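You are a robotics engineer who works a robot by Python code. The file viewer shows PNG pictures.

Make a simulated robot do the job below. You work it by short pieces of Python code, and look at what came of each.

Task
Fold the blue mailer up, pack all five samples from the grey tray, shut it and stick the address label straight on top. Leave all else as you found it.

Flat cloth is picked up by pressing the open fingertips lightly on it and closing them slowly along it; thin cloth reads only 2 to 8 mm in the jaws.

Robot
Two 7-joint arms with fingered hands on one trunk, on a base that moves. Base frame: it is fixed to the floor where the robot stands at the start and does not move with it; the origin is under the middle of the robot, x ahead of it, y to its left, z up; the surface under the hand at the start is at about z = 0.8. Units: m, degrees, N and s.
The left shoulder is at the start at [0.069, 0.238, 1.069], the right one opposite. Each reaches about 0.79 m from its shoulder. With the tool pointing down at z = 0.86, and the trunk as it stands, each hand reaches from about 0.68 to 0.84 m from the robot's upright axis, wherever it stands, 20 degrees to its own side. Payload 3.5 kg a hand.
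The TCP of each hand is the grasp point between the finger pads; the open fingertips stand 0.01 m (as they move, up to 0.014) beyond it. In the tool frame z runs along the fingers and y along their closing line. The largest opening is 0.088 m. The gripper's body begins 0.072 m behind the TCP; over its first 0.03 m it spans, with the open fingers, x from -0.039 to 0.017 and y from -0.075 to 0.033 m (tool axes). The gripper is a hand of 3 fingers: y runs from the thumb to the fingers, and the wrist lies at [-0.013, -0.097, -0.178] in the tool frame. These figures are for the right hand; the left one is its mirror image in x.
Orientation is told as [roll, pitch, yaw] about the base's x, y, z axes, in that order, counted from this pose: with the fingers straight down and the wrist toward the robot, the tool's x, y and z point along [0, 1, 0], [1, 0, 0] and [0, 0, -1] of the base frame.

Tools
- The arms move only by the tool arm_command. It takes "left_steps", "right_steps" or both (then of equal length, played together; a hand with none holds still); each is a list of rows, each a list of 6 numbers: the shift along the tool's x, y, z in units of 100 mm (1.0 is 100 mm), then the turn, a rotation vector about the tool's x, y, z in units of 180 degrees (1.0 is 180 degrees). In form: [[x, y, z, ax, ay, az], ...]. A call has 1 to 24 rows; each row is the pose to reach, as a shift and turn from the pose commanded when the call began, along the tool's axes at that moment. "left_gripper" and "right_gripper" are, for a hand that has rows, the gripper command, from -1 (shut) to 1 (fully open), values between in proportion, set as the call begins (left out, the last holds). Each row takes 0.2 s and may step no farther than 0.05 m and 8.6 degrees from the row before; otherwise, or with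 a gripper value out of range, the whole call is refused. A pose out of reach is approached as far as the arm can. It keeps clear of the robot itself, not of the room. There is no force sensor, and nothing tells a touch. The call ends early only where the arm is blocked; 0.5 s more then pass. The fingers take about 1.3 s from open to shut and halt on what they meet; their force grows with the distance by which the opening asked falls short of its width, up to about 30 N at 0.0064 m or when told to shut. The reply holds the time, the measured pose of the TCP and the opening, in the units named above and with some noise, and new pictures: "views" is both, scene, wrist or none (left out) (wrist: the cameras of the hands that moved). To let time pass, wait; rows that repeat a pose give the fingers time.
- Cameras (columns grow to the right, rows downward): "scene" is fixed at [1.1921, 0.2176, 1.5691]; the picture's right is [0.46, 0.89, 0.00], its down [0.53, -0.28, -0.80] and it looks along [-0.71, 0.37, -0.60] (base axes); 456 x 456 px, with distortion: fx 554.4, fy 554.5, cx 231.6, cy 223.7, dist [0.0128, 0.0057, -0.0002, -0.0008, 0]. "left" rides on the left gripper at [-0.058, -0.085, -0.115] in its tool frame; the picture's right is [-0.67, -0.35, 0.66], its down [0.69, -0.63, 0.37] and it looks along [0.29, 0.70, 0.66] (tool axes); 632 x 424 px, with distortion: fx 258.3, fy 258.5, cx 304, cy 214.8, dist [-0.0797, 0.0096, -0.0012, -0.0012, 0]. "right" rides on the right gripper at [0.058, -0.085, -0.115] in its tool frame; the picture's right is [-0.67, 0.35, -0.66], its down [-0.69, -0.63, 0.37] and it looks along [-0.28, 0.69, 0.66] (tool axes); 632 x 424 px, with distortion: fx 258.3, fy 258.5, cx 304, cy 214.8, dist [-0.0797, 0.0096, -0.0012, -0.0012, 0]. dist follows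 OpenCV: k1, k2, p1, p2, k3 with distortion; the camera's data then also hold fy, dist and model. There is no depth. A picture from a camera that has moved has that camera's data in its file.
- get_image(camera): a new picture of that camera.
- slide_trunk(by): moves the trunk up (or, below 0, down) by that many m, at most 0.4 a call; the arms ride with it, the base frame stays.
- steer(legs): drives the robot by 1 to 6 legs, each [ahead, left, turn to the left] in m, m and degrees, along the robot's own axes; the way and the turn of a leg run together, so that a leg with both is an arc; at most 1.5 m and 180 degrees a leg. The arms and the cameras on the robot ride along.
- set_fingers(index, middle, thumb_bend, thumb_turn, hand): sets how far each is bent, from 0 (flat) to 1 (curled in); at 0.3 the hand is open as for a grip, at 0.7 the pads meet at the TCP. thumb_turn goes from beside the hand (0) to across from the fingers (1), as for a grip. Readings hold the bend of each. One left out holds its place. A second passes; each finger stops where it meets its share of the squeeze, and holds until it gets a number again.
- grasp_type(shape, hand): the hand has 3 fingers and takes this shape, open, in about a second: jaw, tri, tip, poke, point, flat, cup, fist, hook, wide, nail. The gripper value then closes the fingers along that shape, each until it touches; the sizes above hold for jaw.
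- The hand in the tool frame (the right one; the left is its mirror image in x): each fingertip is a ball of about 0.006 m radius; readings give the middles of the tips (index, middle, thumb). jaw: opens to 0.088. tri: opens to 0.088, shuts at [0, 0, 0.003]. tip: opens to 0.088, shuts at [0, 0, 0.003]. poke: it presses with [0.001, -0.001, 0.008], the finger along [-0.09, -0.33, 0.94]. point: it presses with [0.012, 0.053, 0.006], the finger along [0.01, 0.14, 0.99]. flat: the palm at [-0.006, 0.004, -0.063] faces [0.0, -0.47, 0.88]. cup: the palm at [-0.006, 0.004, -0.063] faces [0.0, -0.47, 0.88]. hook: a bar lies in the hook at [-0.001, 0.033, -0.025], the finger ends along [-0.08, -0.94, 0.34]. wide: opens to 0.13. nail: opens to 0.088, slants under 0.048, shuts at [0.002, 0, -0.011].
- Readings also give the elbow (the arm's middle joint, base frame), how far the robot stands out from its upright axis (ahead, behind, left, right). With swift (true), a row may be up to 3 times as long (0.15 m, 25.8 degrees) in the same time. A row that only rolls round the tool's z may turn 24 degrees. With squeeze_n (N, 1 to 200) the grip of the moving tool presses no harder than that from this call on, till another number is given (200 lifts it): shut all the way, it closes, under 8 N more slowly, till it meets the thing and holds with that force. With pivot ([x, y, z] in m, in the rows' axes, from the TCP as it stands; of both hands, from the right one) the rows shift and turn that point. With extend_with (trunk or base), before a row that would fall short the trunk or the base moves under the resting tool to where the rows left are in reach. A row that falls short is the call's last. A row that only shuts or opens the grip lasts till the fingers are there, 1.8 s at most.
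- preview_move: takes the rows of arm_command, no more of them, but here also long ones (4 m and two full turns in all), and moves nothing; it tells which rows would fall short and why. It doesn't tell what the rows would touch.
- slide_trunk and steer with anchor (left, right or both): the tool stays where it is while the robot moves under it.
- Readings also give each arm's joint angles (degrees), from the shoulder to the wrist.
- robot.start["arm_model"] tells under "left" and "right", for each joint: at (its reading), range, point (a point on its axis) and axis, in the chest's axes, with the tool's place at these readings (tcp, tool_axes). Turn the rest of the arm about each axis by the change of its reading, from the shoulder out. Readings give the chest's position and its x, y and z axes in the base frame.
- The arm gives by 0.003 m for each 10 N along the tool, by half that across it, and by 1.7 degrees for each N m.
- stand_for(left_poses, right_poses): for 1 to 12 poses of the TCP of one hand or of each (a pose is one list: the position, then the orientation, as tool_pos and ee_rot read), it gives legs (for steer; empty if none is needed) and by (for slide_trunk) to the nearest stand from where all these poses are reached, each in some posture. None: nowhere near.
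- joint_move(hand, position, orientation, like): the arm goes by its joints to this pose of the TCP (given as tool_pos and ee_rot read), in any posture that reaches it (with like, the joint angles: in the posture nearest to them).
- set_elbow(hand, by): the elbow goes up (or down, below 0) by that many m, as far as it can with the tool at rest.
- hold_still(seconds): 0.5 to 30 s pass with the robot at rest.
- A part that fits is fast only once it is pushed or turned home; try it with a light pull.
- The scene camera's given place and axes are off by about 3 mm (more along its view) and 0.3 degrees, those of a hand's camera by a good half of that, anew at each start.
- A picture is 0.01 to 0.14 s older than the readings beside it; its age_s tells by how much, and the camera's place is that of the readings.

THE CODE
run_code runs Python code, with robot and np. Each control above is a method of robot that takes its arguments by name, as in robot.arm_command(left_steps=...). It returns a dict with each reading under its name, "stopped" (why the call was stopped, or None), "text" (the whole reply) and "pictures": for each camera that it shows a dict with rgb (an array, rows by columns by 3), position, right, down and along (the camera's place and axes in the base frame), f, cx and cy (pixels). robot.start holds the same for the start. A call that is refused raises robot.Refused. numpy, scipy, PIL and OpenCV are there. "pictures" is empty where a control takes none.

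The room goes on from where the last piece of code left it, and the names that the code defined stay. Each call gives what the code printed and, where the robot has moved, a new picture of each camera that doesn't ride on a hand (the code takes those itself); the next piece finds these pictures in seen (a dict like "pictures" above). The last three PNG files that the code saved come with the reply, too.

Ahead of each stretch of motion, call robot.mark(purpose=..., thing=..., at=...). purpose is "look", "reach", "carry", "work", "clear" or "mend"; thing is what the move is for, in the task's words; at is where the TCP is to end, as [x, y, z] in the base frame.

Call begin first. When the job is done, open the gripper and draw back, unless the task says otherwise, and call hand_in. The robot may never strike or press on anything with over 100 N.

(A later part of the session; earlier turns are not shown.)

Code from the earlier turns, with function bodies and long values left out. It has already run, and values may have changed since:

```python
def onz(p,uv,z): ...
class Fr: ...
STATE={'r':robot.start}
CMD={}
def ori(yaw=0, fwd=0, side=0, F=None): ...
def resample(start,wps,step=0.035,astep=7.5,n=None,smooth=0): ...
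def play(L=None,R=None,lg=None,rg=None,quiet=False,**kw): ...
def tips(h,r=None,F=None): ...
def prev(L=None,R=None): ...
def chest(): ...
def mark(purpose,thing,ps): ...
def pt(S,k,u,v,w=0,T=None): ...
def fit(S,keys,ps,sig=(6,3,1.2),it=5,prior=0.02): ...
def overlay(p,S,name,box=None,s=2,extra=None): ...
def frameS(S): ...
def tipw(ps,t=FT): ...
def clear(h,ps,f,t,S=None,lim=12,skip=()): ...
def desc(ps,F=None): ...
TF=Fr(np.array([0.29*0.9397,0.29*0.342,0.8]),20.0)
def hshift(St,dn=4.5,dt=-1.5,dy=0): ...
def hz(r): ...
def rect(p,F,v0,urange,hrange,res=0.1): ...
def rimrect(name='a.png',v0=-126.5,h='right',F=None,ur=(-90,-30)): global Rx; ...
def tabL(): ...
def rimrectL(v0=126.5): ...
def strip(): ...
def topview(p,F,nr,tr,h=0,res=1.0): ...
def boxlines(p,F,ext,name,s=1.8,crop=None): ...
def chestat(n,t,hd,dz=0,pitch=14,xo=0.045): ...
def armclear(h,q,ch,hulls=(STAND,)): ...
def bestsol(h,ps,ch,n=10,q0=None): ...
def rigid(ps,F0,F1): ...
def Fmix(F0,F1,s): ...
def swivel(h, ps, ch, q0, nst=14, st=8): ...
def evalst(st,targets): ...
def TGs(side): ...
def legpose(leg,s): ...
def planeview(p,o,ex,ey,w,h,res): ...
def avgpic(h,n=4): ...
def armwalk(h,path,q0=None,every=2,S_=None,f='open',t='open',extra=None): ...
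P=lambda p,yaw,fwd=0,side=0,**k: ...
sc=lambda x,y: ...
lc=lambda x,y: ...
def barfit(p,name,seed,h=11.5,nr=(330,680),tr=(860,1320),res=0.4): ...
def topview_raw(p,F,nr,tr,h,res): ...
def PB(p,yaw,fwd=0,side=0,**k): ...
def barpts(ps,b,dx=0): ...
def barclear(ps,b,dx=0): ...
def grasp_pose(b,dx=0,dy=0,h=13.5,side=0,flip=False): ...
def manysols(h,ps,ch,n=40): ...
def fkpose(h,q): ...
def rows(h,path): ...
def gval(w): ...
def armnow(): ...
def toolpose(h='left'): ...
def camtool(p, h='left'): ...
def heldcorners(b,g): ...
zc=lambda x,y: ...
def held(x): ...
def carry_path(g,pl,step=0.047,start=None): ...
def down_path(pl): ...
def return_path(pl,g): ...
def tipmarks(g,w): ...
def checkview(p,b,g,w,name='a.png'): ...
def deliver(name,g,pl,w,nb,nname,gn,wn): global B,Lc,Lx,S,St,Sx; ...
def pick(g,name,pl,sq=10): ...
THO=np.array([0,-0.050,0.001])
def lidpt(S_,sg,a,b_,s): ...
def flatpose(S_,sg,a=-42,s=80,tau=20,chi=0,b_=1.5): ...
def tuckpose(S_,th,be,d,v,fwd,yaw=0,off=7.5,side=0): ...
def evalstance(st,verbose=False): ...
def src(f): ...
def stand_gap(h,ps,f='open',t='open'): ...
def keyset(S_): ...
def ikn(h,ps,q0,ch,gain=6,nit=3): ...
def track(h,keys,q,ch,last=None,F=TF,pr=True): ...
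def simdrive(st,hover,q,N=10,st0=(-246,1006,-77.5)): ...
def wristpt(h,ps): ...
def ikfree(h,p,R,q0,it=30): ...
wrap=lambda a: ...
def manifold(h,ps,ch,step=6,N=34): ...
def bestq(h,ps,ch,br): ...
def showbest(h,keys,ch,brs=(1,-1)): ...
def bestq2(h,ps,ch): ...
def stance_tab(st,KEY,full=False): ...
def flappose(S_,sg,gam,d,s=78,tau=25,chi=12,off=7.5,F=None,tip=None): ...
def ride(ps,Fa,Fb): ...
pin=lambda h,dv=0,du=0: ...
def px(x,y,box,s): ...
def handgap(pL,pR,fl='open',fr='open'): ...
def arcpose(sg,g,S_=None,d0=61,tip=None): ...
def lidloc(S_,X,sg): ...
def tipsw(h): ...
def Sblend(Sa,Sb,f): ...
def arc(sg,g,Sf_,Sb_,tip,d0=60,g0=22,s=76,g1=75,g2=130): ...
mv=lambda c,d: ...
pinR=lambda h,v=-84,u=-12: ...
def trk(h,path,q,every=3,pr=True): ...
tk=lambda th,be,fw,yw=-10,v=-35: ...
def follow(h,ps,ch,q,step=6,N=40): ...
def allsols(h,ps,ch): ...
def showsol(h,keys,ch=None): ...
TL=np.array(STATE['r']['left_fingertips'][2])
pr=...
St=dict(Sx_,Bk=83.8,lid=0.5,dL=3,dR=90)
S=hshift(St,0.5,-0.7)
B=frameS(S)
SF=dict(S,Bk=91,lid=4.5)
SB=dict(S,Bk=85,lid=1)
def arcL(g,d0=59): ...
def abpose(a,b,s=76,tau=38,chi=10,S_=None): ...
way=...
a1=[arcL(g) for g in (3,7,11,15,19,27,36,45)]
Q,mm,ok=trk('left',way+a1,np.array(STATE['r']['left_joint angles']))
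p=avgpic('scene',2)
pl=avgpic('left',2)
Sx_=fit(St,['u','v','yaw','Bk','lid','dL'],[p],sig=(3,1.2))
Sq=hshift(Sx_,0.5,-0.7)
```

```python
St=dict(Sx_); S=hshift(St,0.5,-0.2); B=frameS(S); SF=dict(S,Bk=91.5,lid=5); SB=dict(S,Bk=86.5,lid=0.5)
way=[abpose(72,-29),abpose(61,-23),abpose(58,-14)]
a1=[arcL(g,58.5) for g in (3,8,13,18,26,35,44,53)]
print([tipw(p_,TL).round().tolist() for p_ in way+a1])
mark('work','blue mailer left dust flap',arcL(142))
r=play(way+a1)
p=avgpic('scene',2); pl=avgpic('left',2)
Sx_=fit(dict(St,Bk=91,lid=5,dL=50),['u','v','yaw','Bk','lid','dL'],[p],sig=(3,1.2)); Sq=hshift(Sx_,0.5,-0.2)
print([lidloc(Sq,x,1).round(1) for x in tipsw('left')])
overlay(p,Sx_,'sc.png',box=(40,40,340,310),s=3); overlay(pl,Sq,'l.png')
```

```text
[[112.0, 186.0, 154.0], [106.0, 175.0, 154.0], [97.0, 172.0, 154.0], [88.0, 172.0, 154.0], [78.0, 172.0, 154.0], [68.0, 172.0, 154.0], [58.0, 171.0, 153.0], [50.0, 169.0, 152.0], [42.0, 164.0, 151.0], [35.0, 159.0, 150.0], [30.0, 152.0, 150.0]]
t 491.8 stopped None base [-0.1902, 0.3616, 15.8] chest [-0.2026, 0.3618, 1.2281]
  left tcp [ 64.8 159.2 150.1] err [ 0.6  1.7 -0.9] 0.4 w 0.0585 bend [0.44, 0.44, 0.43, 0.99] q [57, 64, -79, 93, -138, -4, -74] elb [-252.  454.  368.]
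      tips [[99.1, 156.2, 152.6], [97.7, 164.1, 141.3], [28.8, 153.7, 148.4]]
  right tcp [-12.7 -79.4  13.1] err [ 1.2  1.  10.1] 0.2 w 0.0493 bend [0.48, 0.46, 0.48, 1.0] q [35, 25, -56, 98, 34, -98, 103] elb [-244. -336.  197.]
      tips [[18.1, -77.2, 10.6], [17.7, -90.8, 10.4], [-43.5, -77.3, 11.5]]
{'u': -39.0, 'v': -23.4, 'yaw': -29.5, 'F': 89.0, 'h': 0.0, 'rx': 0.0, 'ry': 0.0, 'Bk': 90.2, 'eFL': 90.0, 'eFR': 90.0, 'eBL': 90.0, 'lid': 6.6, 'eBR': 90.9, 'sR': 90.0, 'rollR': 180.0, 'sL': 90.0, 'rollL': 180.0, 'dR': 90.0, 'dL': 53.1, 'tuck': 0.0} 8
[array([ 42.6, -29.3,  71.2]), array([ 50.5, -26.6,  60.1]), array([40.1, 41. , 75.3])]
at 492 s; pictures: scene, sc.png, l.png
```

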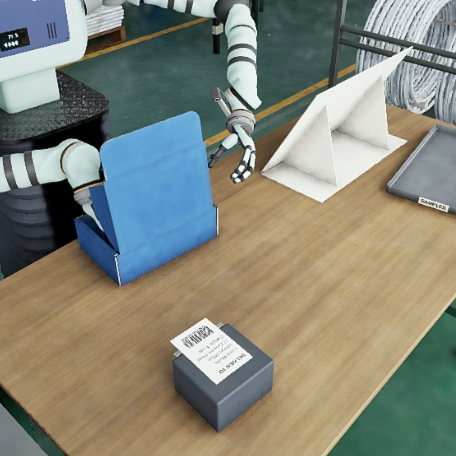

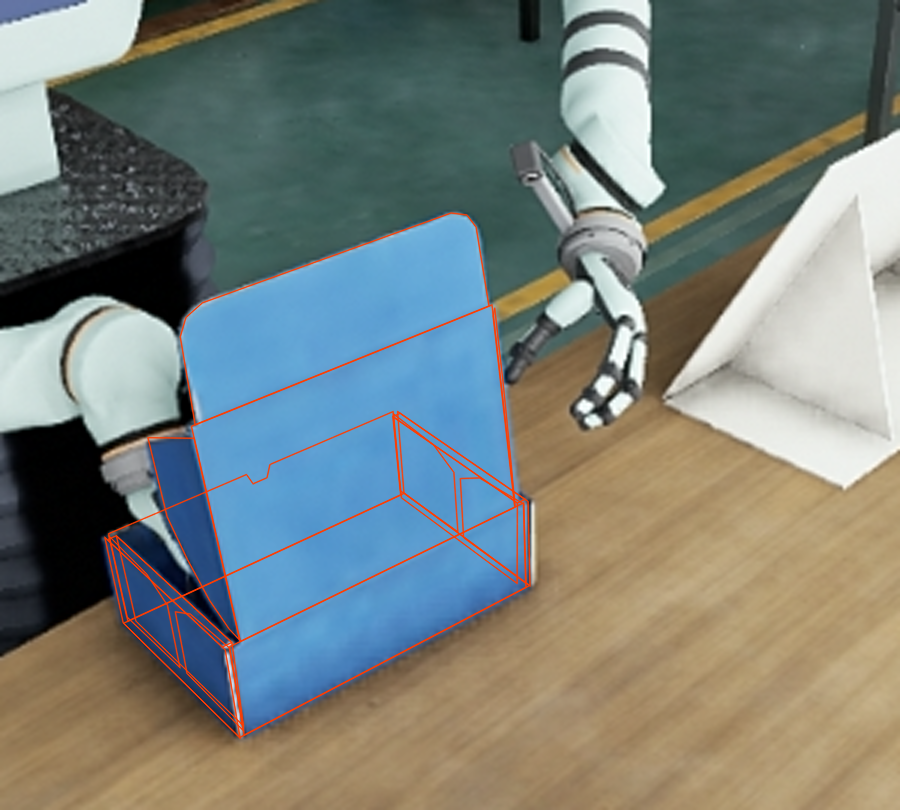

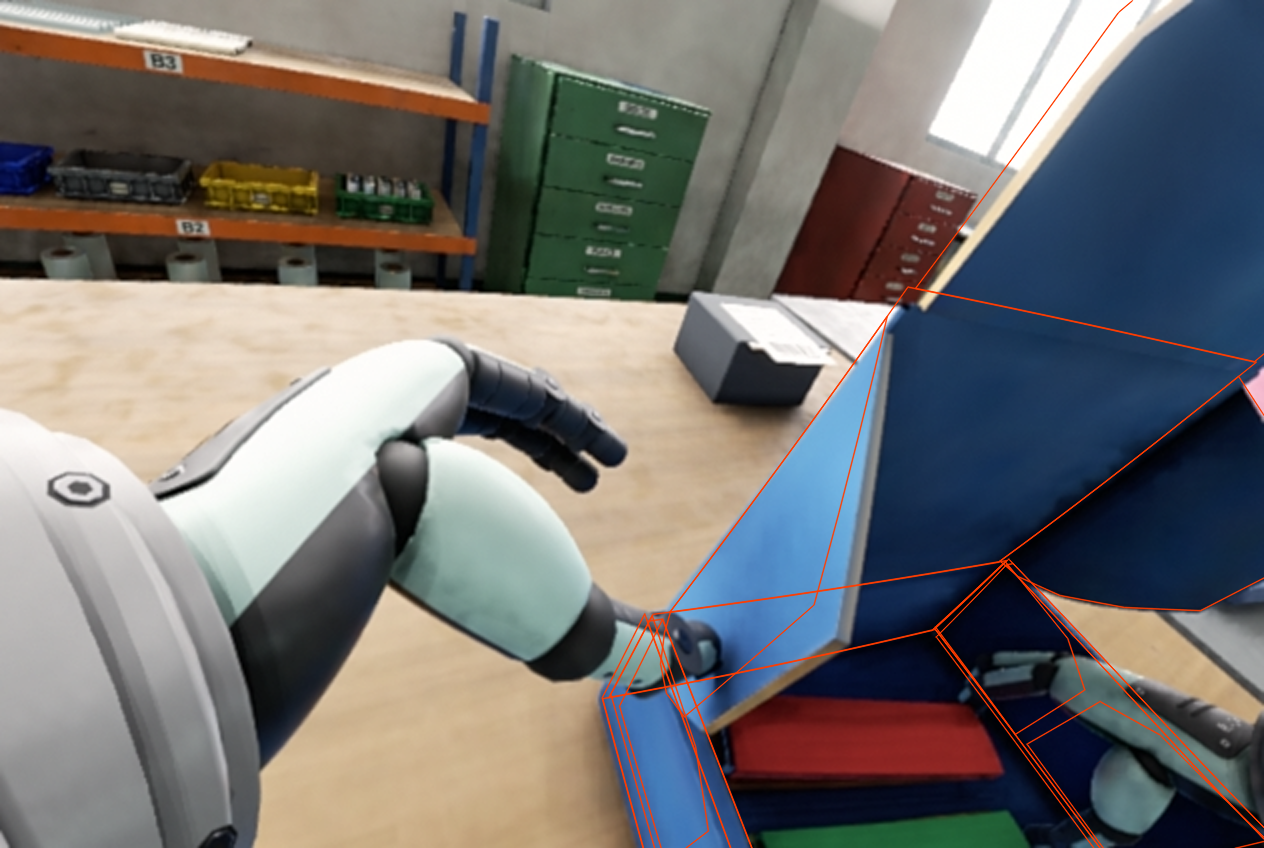

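```python
SF=dict(S,Bk=91,lid=6.5); SB=dict(S,Bk=86,lid=1)
a2=[arcL(g,59) for g in (63,73,84,95,106,116,126,135,143)]
print([tipw(p_,TL).round().tolist() for p_ in a2])
r=play(a2)
p=avgpic('scene',2); pl=avgpic('left',2)
Sx_=fit(dict(St,Bk=86,lid=0,dL=138),['u','v','yaw','Bk','lid'],[p],sig=(3,1.2)); Sq=hshift(Sx_,0.5,-0.2)
print([lidloc(Sq,x,1).round(1) for x in tipsw('left')])
overlay(p,Sx_,'sc.png',box=(40,40,340,310),s=3); overlay(pl,Sq,'l.png')
```

```text
[[24.0, 145.0, 148.0], [21.0, 136.0, 148.0], [23.0, 126.0, 150.0], [26.0, 117.0, 152.0], [31.0, 107.0, 153.0], [38.0, 100.0, 155.0], [45.0, 93.0, 156.0], [52.0, 88.0, 156.0], [56.0, 84.0, 156.0]]
t 494.0 stopped None base [-0.1902, 0.3616, 15.8] chest [-0.2029, 0.3615, 1.2281]
  left tcp [ 90.1  83.  157.3] err [-1.2 -0.8  0.5] 0.4 w 0.0565 bend [0.44, 0.44, 0.46, 0.99] q [66, 50, -90, 76, -134, -25, -58] elb [-197.  391.  361.]
      tips [[123.6, 75.2, 160.9], [123.3, 80.8, 148.2], [54.9, 83.8, 156.7]]
  right tcp [-12.8 -79.3  13.1] err [ 1.1  1.  10.1] 0.2 w 0.0493 bend [0.48, 0.46, 0.48, 1.0] q [35, 25, -56, 98, 34, -98, 103] elb [-244. -336.  197.]
      tips [[18.0, -77.2, 10.6], [17.6, -90.7, 10.3], [-43.6, -77.3, 11.5]]
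{'u': -38.6, 'v': -24.1, 'yaw': -29.7, 'F': 89.0, 'h': 0.0, 'rx': 0.0, 'ry': 0.0, 'Bk': 83.8, 'eFL': 90.0, 'eFR': 90.0, 'eBL': 90.0, 'lid': -1.5, 'eBR': 90.9, 'sR': 90.0, 'rollR': 180.0, 'sL': 90.0, 'rollL': 180.0, 'dR': 90.0, 'dL': 138.0, 'tuck': 0.0} 12
[array([-37.7, -24.2,  86.9]), array([-32.1, -25.5,  74.3]), array([-29.3,  43.4,  73.5])]
at 494 s; pictures: scene, sc.png, l.png
```

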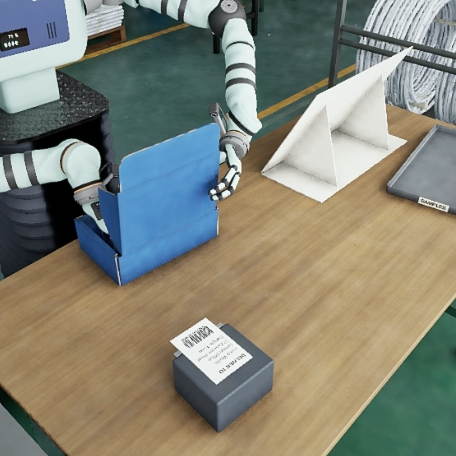

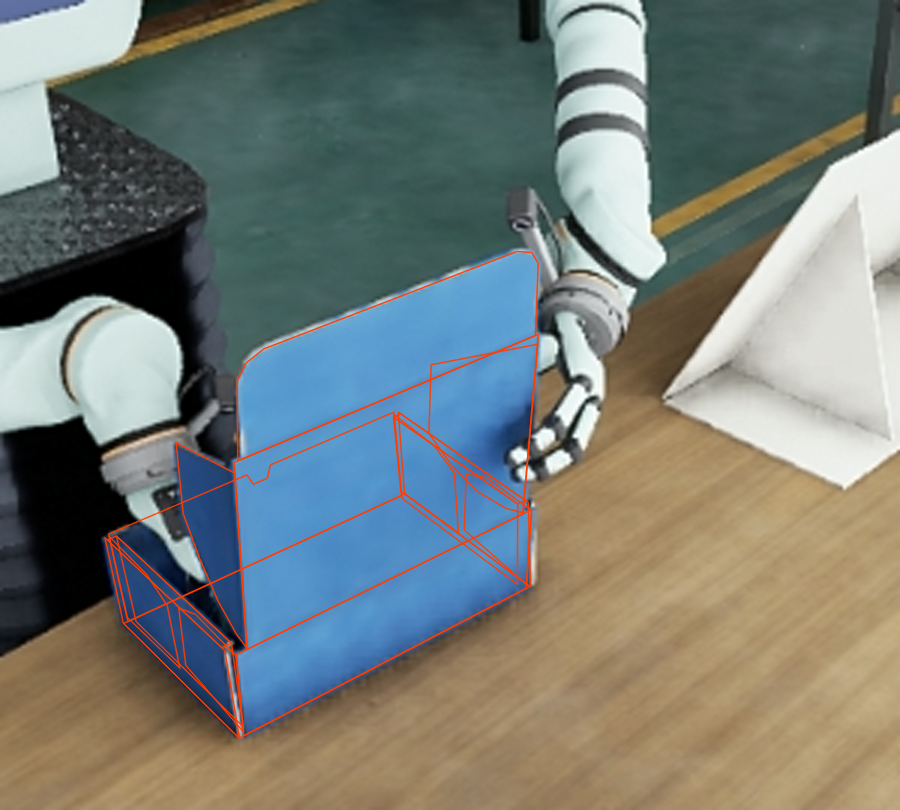

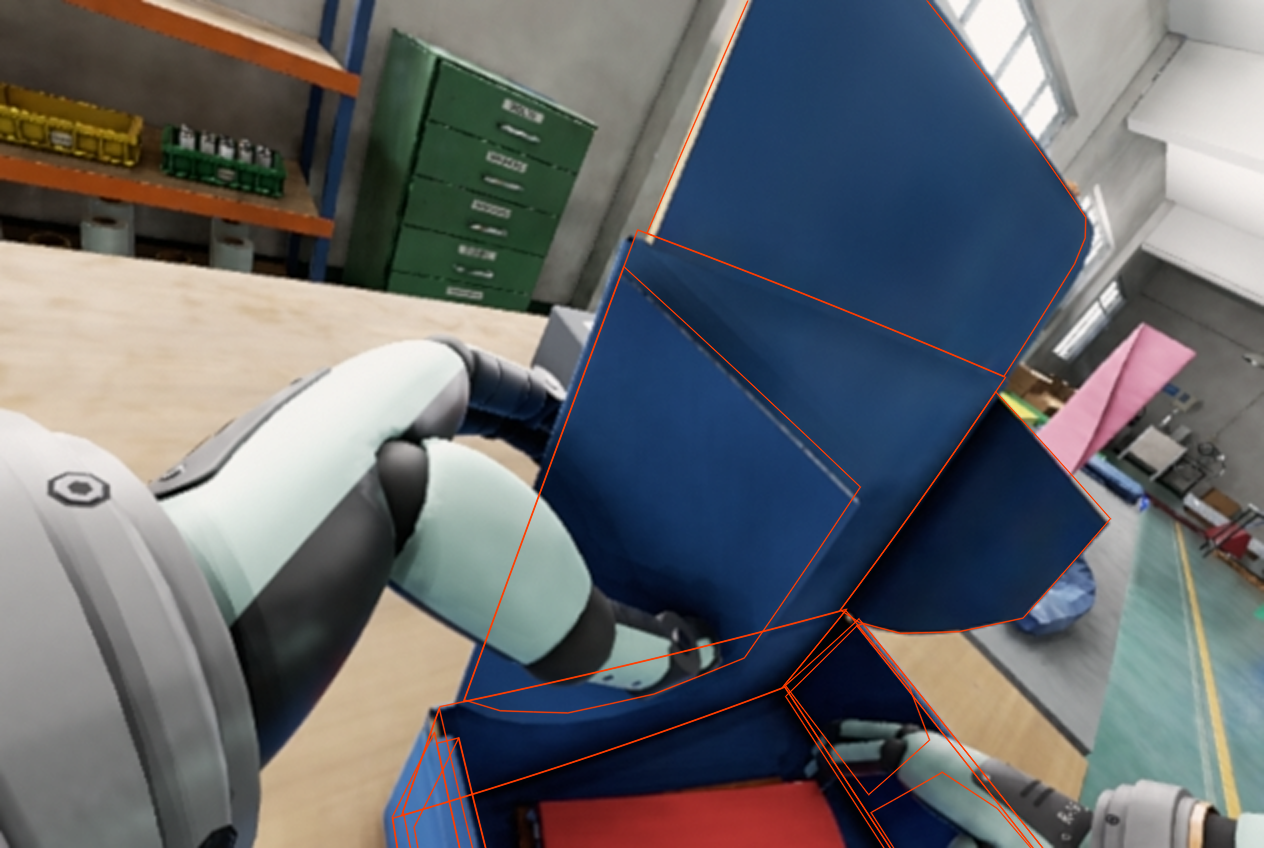

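```python
c0=CMD['left']; R1=ori(-2,3,-70,B)
c1=(c0[0]+B.R@np.array([-0.003,-0.008,0]),R1)
r=play(resample(c0,[c1],n=6)+[c1]*5,lg=-1,squeeze_n=22)
p=avgpic('scene',2); pl=avgpic('left',2)
Sx_=fit(dict(Sx_,Bk=88,lid=2,dL=175),['u','v','yaw','Bk','lid'],[p],sig=(3,1.2)); Sq=hshift(Sx_,0.5,-0.2)
print([lidloc(Sq,x,1).round(1) for x in tipsw('left')],r['left_fingertips'])
overlay(pl,Sq,'l.png')
```

```text
t 496.7 stopped None base [-0.1902, 0.3616, 15.8] chest [-0.2025, 0.3613, 1.2282]
  left tcp [ 88.7  76.1 159.2] err [0.3 0.4 2.4] 0.4 w 0.0023 bend [0.72, 0.72, 0.6, 1.0] q [62, 50, -83, 79, -134, -20, -67] elb [-207.  394.  343.]
      tips [[86.5, 73.1, 163.0], [87.8, 77.5, 150.6], [71.0, 74.5, 157.2]]
  right tcp [-12.9 -79.4  13.1] err [ 1.   0.9 10.1] 0.2 w 0.0496 bend [0.48, 0.46, 0.48, 1.0] q [35, 25, -56, 98, 34, -98, 103] elb [-244. -336.  197.]
      tips [[17.9, -77.3, 10.6], [17.5, -90.8, 10.3], [-43.6, -77.4, 11.5]]
{'u': -38.5, 'v': -23.7, 'yaw': -29.4, 'F': 89.0, 'h': 0.0, 'rx': 0.0, 'ry': 0.0, 'Bk': 85.7, 'eFL': 90.0, 'eFR': 90.0, 'eBL': 90.0, 'lid': 6.0, 'eBR': 90.9, 'sR': 90.0, 'rollR': 180.0, 'sL': 90.0, 'rollL': 180.0, 'dR': 90.0, 'dL': 175.0, 'tuck': 0.0} 12
[array([-40.6,  -4.1,  84.6]), array([-36.3,  -5.1,  72.2]), array([-39.2,  11.5,  79.3])] [[-0.0047, -0.0019, 0.0016], [0.0085, -0.0013, 0.0016], [0.0003, -0.0177, 0.0024]]
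at 497 s; pictures: scene, l.png
```

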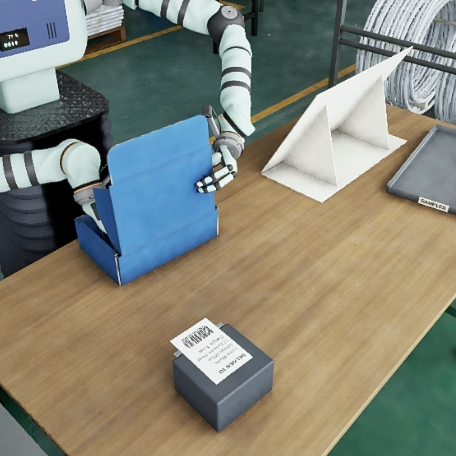

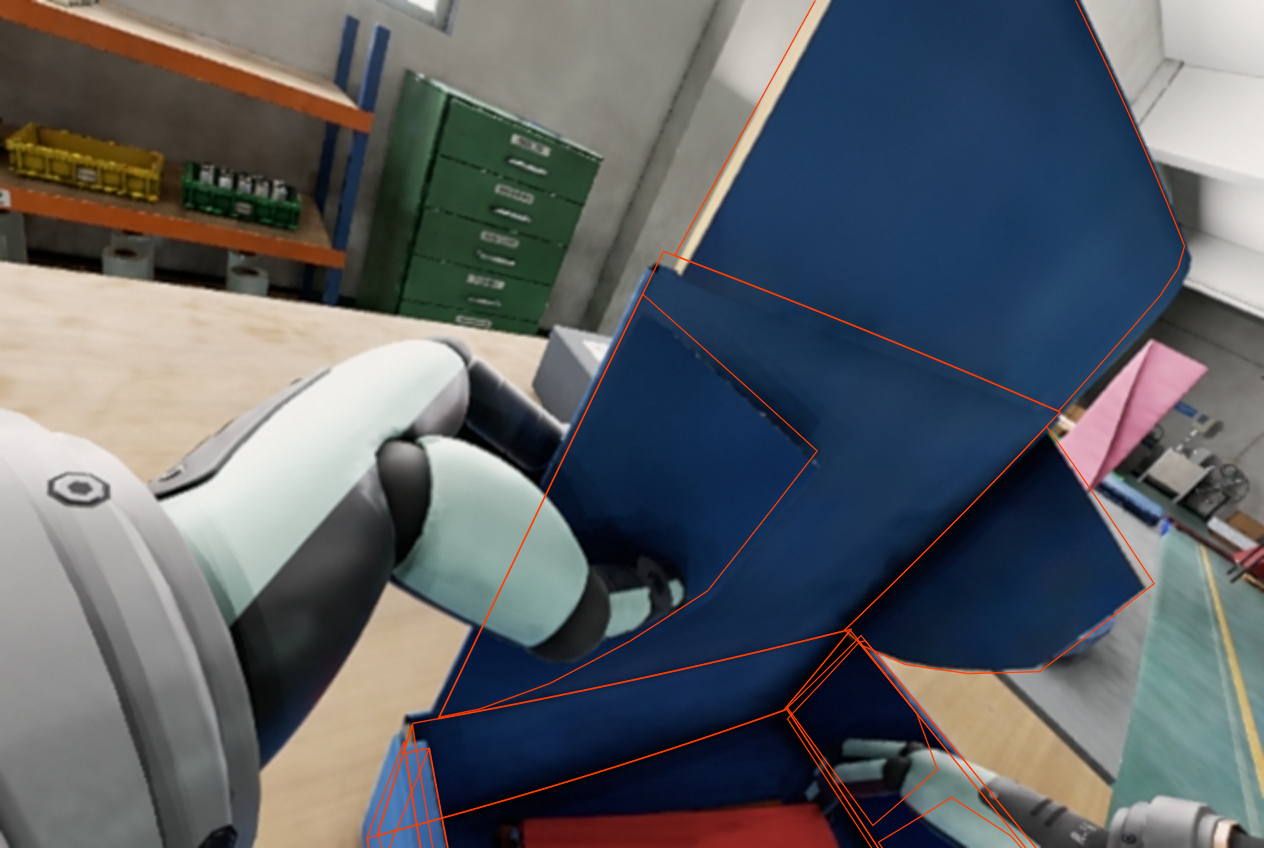

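```python
print(STATE['r']['time'], desc(CMD['left']))
c0=CMD['left']
pth=[c0,mv(c0,(0,1,0)),mv(c0,(-1,6,0)),mv(c0,(-2,20,0)),mv(c0,(-2,38,0)),mv(c0,(0,56,-2)),mv(c0,(8,74,-6))]
mark('clear','blue mailer left dust flap',pth[-1])
r=play(pth,lg=gval(60))
p=avgpic('scene',2); pl=avgpic('left',2); pr=avgpic('right',2)
Sx_=fit(dict(Sx_,Bk=85,lid=1,dL=90),['u','v','yaw','Bk','lid','dR'],[p],sig=(3,1.2)); Sq=hshift(Sx_,0.5,-0.2)
overlay(p,Sx_,'sc.png',box=(40,40,340,310),s=3); overlay(pl,Sq,'l.png'); overlay(pr,Sq,'r.png')
```

```text
496.7 ([88.0, 76.0, 157.0], [[0.06, 0.34, -0.94], [1.0, -0.03, 0.05], [-0.01, -0.94, -0.34]])
t 500.2 stopped None base [-0.1902, 0.3616, 15.8] chest [-0.2028, 0.3614, 1.2281]
  left tcp [ 96.5 150.1 150.2] err [ 0.2  0.4 -0.6] 0.4 w 0.0618 bend [0.43, 0.43, 0.41, 0.99] q [63, 54, -90, 72, -134, -35, -54] elb [-216.  414.  358.]
      tips [[131.1, 143.9, 155.8], [132.2, 149.2, 143.0], [59.7, 148.2, 147.3]]
  right tcp [-12.9 -79.4  13.1] err [ 1.   0.9 10.1] 0.2 w 0.0496 bend [0.48, 0.46, 0.48, 1.0] q [35, 25, -56, 98, 34, -98, 103] elb [-244. -336.  197.]
      tips [[17.9, -77.3, 10.6], [17.5, -90.8, 10.3], [-43.6, -77.4, 11.5]]
{'u': -39.0, 'v': -23.3, 'yaw': -29.4, 'F': 89.0, 'h': 0.0, 'rx': 0.0, 'ry': 0.0, 'Bk': 82.4, 'eFL': 90.0, 'eFR': 90.0, 'eBL': 90.0, 'lid': 1.0, 'eBR': 90.9, 'sR': 90.0, 'rollR': 180.0, 'sL': 90.0, 'rollL': 180.0, 'dR': 86.9, 'dL': 90.0, 'tuck': 0.0} 9
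at 500 s; pictures: scene, sc.png, l.png, r.png
```

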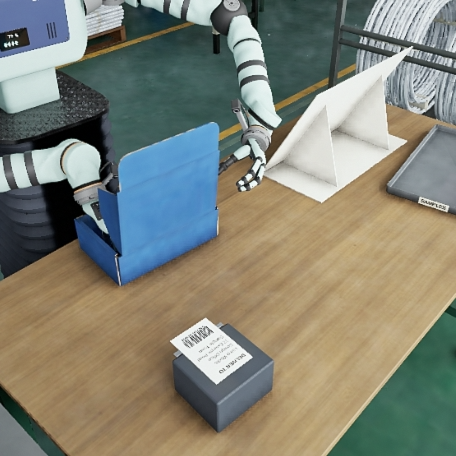

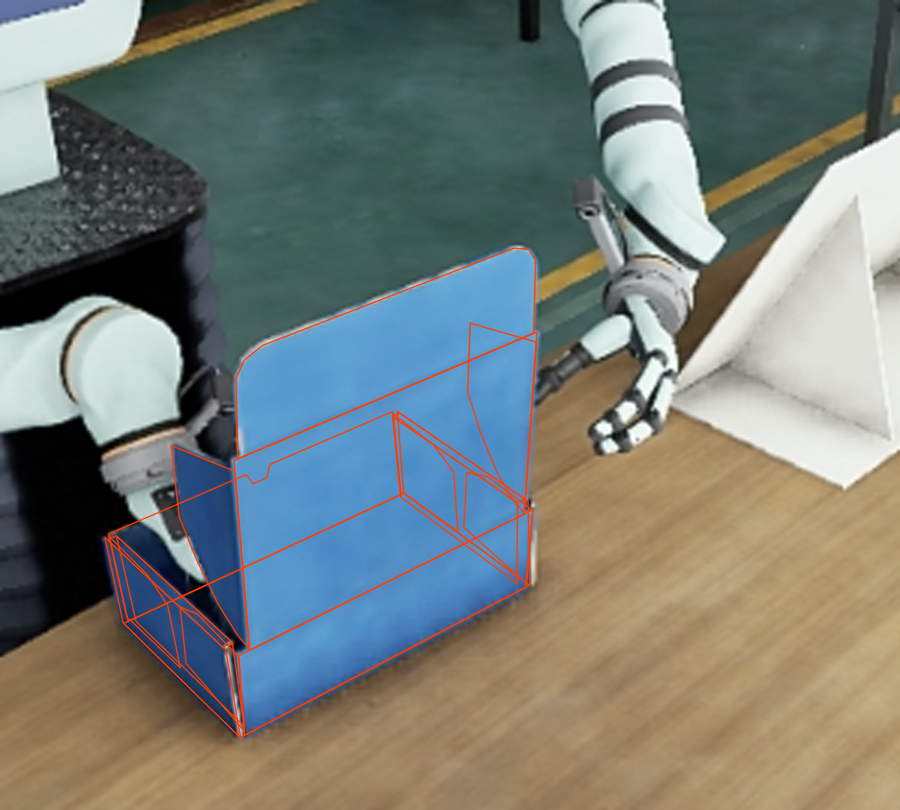

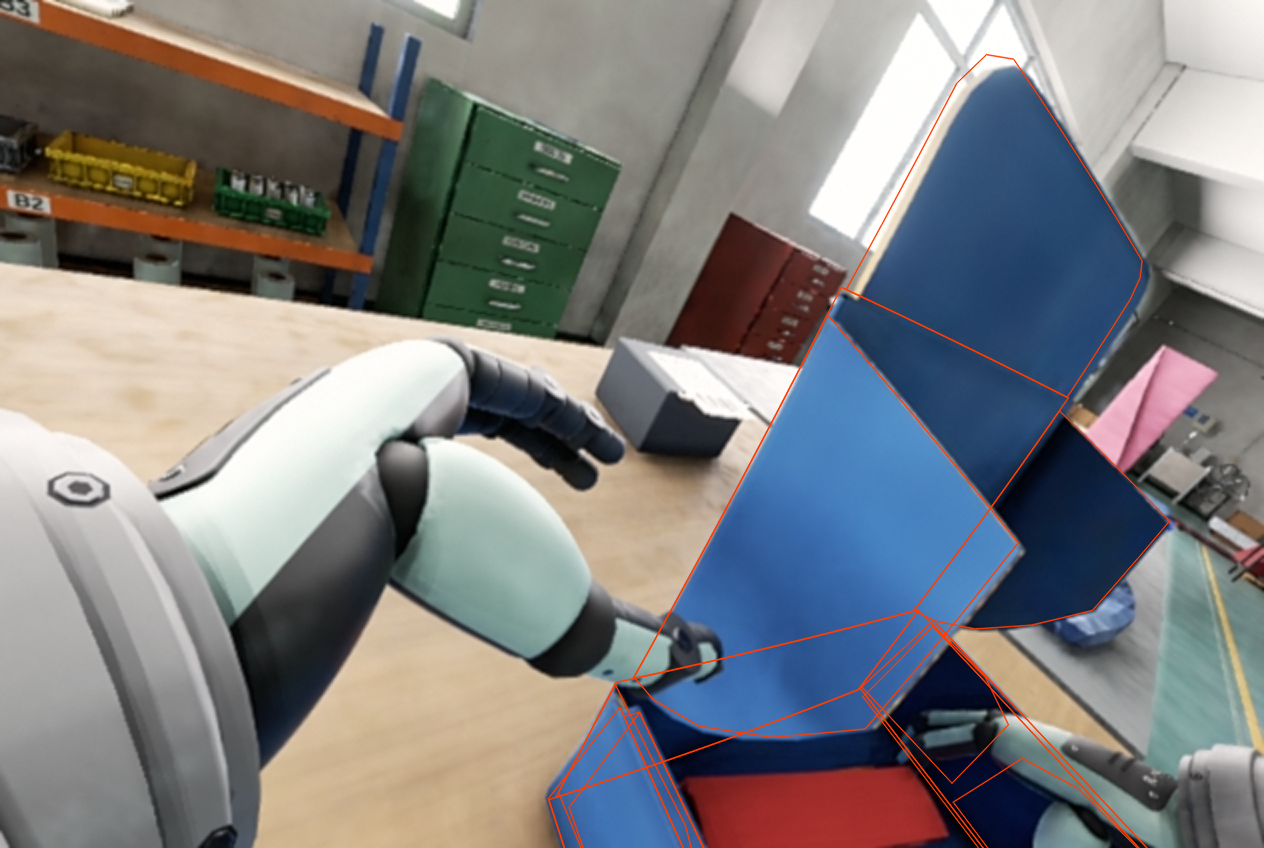

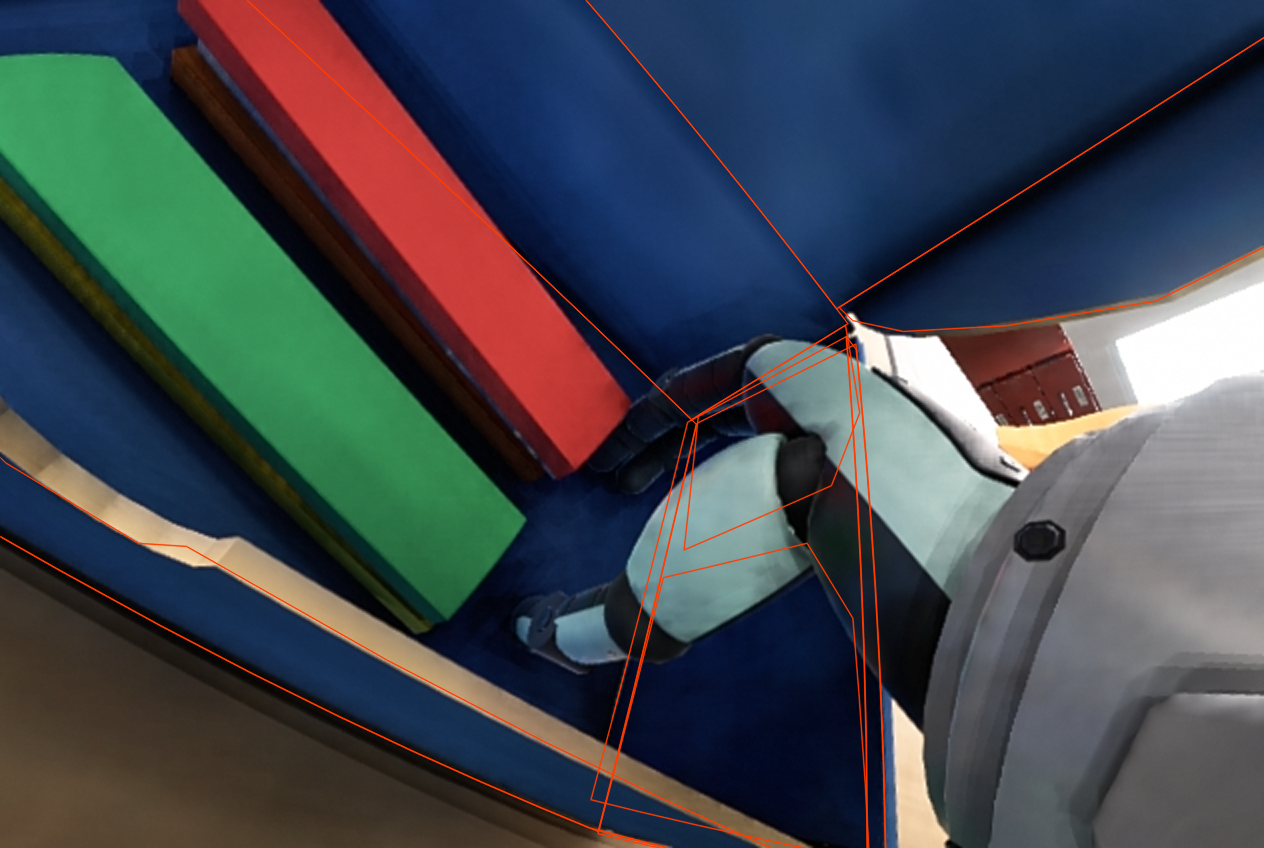

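```python
St=dict(Sx_,Bk=83,lid=0.3,dR=89); S=hshift(St,1.5,-0.7); B=frameS(S); print(np.round(TF.l(B.o)*1000,1),B.yaw-TF.yaw)
def lidS(th,be=0,Bk=None,S_=None):
    S_=S_ or S; Bk=Bk if Bk is not None else S_['Bk']; return dict(S_,Bk=Bk,lid=180-Bk-th,tuck=be)
def tkp(th,be,d,fw,Bk=None,v=22,yaw=8,off=7.5,S_=None,side=0):
    S2_=lidS(th,be,Bk,S_); R=ori(yaw,fw,side,frameS(S2_)); return (pt(S2_,'tuck',312+d,v,-off)-R@THO,R)
def stopL(u=88,v=58,h=63,tau=45,chi=-4):
    R=ori(chi,0,-(90-tau),B); return (B.w(np.array([u,v,h])/1000)-R@THO,R)
th0=96.7
top=tkp(th0,0,57,4,off=22); print(tipw(top,THO))
tp=lambda p_,yaw,fw: PB(p_,yaw,fw,tip=THO)
up_=[pinR(45,-80,-14),PB((-22,-72,105),-8,0),PB((-15,-45,200),-3,4),PB((20,-10,300),3,8),tp((45,15,332),7,8),tp((110,22,334),8,6),tp((135,22,322),8,5),tp((138,22,300),8,4),top]
pu=resample(CMD['right'],up_,step=0.036,smooth=1)
def down(th):
    f=(th0-th)/th0; Bk=83+5*min(1,f*3); return tkp(th,0,57-9*f,4+16*f,Bk)
pd=[down(th) for th in (96,91,85,78,71,64,57,50,43,36,29,22,15,9,4,1.5)]
cr=[tkp(th,be,d,fw,89) for th,be,d,fw in ((1.5,15,47,23),(2,30,46,26),(3,45,45,29),(5,58,44,32),(10,72,43,35),(18,84,42,35),(26,95,41,35),(29,108,40,35),(20,108,40,35))]
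Q,mm,ok=trk('right',pu+pd+cr,np.array(STATE['r']['right_joint angles']),every=3); print(len(pu),mm,ok)
print([clear('right',p_,'open','open',S,lim=8) for p_ in pu])
print([handgap(stopL(),p_) for p_ in (pd[8],pd[10],pd[-1],cr[4],cr[7])])
print(clear('left',stopL(),'open','open',lidS(30,100,89),lim=15),stand_gap('left',stopL()))
print([clear('right',p_,'open','open',lidS(th,be,89),lim=10) for p_,(th,be) in zip((pd[-1],cr[2],cr[4],cr[7],cr[8]),((1.5,0),(3,45),(10,72),(29,108),(20,108)))])
wait=stopL(112,150,95,38)
plw=resample(CMD['left'],[wait],step=0.02)+resample(wait,[stopL(108,90,68),stopL(98,58,63)],step=0.025)
Q,mm,ok=trk('left',plw,np.array(STATE['r']['left_joint angles'])); print(mm,ok,stand_gap('left',wait),[round(armclear('left',q,chest())[0]) for q in Q])
prev(R=pu); prev(R=pu+pd+cr)
```

```text
[126.3 372.    0. ] -6.404854390478395
[135.08456073  22.         286.90464581]
   0 [35, 23, -52, 100, 38, -107, 107]  [-249, -328, 196]
   3 [39, 19, -43, 112, 52, -130, 108]  [-232, -303, 203]
   6 [49, 11, -34, 112, 62, -144, 108]  [-196, -254, 233]
   9 [64, 11, -30, 98, 64, -135, 97]  [-149, -228, 304]
   12 [80, 10, -32, 65, 57, -105, 74]  [-126, -202, 380]
   15 [79, 9, -34, 57, 54, -96, 69]  [-129, -195, 374]
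   18 [68, 11, -34, 84, 56, -115, 84]  [-142, -221, 322]
   21 [57, 10, -38, 104, 54, -128, 97]  [-170, -231, 267]
   24 [47, 11, -48, 115, 45, -129, 103]  [-204, -248, 224]
   27 [42, 15, -61, 117, 31, -121, 109]  [-226, -276, 203]
   30 [41, 17, -69, 113, 22, -113, 113]  [-233, -289, 199]
   33 [41, 19, -78, 109, 8, -107, 119]  [-234, -296, 199]
   36 [44, 20, -77, 110, 5, -108, 119]  [-223, -297, 209]
   39 [45, 20, -76, 108, 6, -105, 119]  [-214, -297, 217]
15 18.474014002726108 True
['F:th 7,thtip 5', 'F:th 5,thtip 3', '', '', '', '', '', '', '', '', '', '', '', '', '']
[('cam', 'idxtip', 58), ('cam', 'idxtip', 56), ('cam', 'idx', 91), ('cam', 'idx', 90), ('cam', 'idx', 56)]
Bk:th 0,thtip -3 | lid:th 3,thtip 8 ('wrist', 140)
['tuck:th 7,thtip 0', 'tuck:th 7,thtip 2', 'tuck:th 7,thtip 2', 'tuck:th 5,thtip 3', 'F:thtip 4 | lid:th 7 | tuck:th 4,thtip 3']
   0 [66, 51, -94, 65, -137, -35, -51]  [-205, 397, 360]
   3 [72, 40, -105, 47, -142, -37, -41]  [-173, 344, 359]
   6 [75, 31, -111, 43, -146, -28, -41]  [-158, 298, 353]
   8 [76, 28, -109, 47, -148, -18, -47]  [-154, 282, 350]
16.457856523141174 True ('wrist', 36) [26, 24, 26, 30, 37, 62, 87, 111, 131]
every row is in reach
right fingertips at the last pose, as now bent (base frame): [[0.462, 0.58, 1.09], [0.469, 0.568, 1.09], [0.408, 0.552, 1.086]]
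every row is in reach
right fingertips at the last pose, as now bent (base frame): [[0.246, 0.525, 0.935], [0.253, 0.513, 0.936], [0.201, 0.501, 0.901]]
at 500 s; pictures: scene
```

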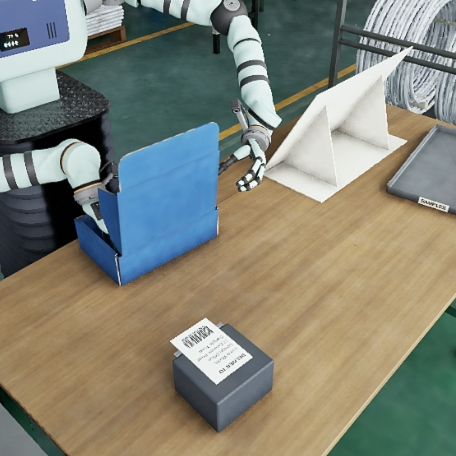

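```python
mark('reach','blue mailer lid',top)
c0=CMD['right']
p1=[mv(c0,(0,0,12)),mv(c0,(0,0,35)),mv(c0,(-1,2,66)),mv(c0,(-3,5,100))]
r=play(R=p1,quiet=True)
if not r['stopped']:
    pu=resample(CMD['right'],up_[2:],step=0.036,smooth=1)
    r=play(R=pu,rg=1,squeeze_n=30)
    p=avgpic('scene',2); pl=avgpic('left',2); pr=avgpic('right',2)
    Sx_=fit(St,['u','v','yaw','Bk','lid'],[p],sig=(3,1.2)); Sq=hshift(Sx_,1.5,-0.7)
    print([lidloc(Sq,x,1).round(1) for x in tipsw('right')])
    overlay(p,Sx_,'sc.png',box=(20,0,320,310),s=3); overlay(pl,Sq,'l.png'); overlay(pr,Sq,'r.png')
```

```text
t 505.8 stopped None base [-0.1902, 0.3616, 15.8] chest [-0.1987, 0.3626, 1.2274]
  left tcp [ 98.2 149.9 149.9] err [ 2.2  0.1 -0.9] 0.1 w 0.0618 bend [0.43, 0.43, 0.41, 0.99] q [63, 55, -90, 72, -134, -34, -55] elb [-215.  414.  360.]
      tips [[132.7, 143.6, 155.5], [133.9, 149.0, 142.7], [61.4, 147.9, 147.0]]
  right tcp [183.7  29.8 291.8] err [-0.7  0.8  0.4] 0.2 w 0.081 bend [0.3, 0.3, 0.34, 0.97] q [81, 9, -36, 54, 55, -93, 67] elb [-123. -193.  385.]
      tips [[231.1, 41.4, 292.9], [235.0, 27.6, 292.7], [134.8, 23.1, 287.4]]
{'u': -39.0, 'v': -23.5, 'yaw': -29.7, 'F': 89.0, 'h': 0.0, 'rx': 0.0, 'ry': 0.0, 'Bk': 82.6, 'eFL': 90.0, 'eFR': 90.0, 'eBL': 90.0, 'lid': 0.7, 'eBR': 90.9, 'sR': 90.0, 'rollR': 180.0, 'sL': 90.0, 'rollL': 180.0, 'dR': 89.0, 'dL': 90.0, 'tuck': 0.0} 8
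[array([ -70.7, -115.8,  230.2]), array([ -84.5, -119.7,  230.4]), array([-89.5, -20.8, 213.5])]
at 508 s; pictures: scene, sc.png, l.png, r.png
```

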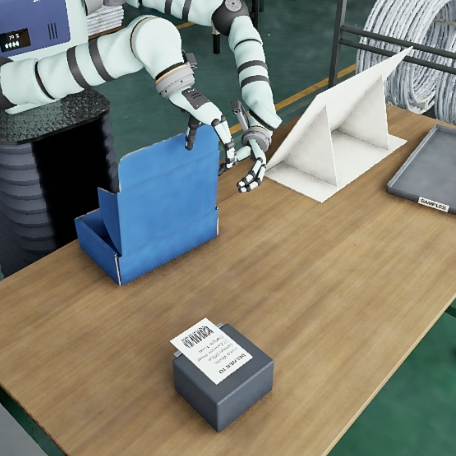

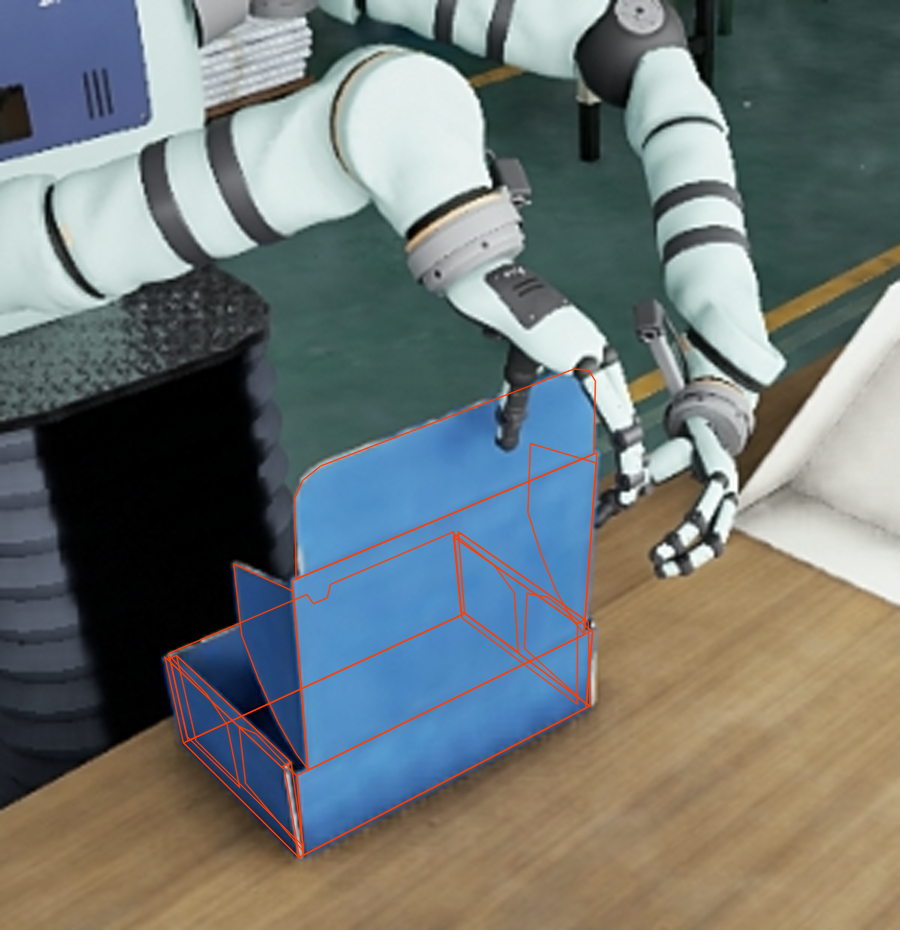

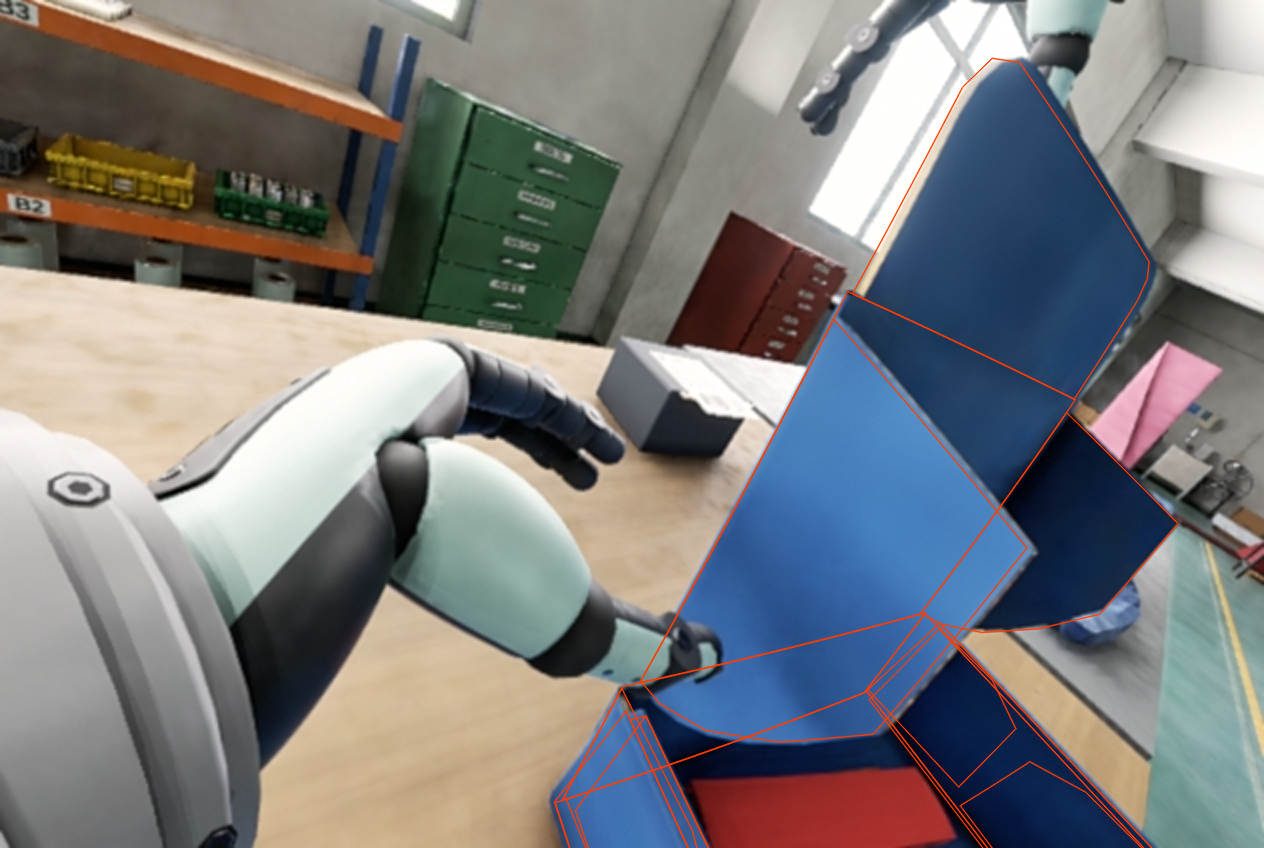

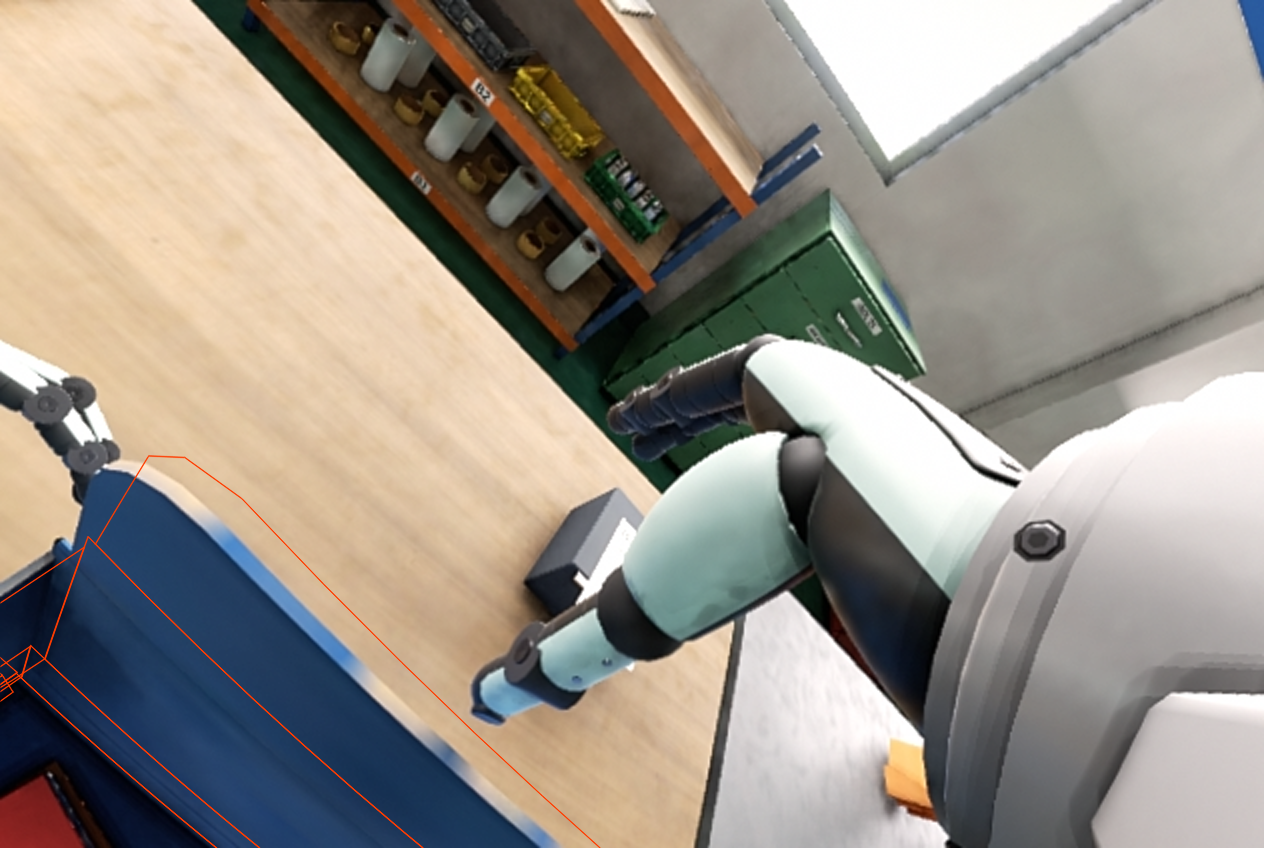

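```python
print(np.round(B.l(pr['position'])*1000),np.round(B.l(pl['position'])*1000))
print((B.l(onz(pr,[[230/2,538/2],[350/2,662/2],[440/2,748/2],[535/2,835/2]],1.103))*1000).round(1))
print((B.l(pt(Sq,'tuck',383,0))*1000).round(1))
overlay(pl,Sq,'l.png',box=(400,10,620,230),s=4); overlay(p,Sq,'sc.png',box=(100,100,240,240),s=7)
```

```text
[ 81.  75. 402.] [ 15. 239. 240.]
[[110.5  84.9 303. ]
 [110.   56.  303. ]
 [109.8  33.1 303. ]
 [109.4   6.3 303. ]]
[115.6  -0.8 303.3]
at 508 s; pictures: l.png, sc.png
```

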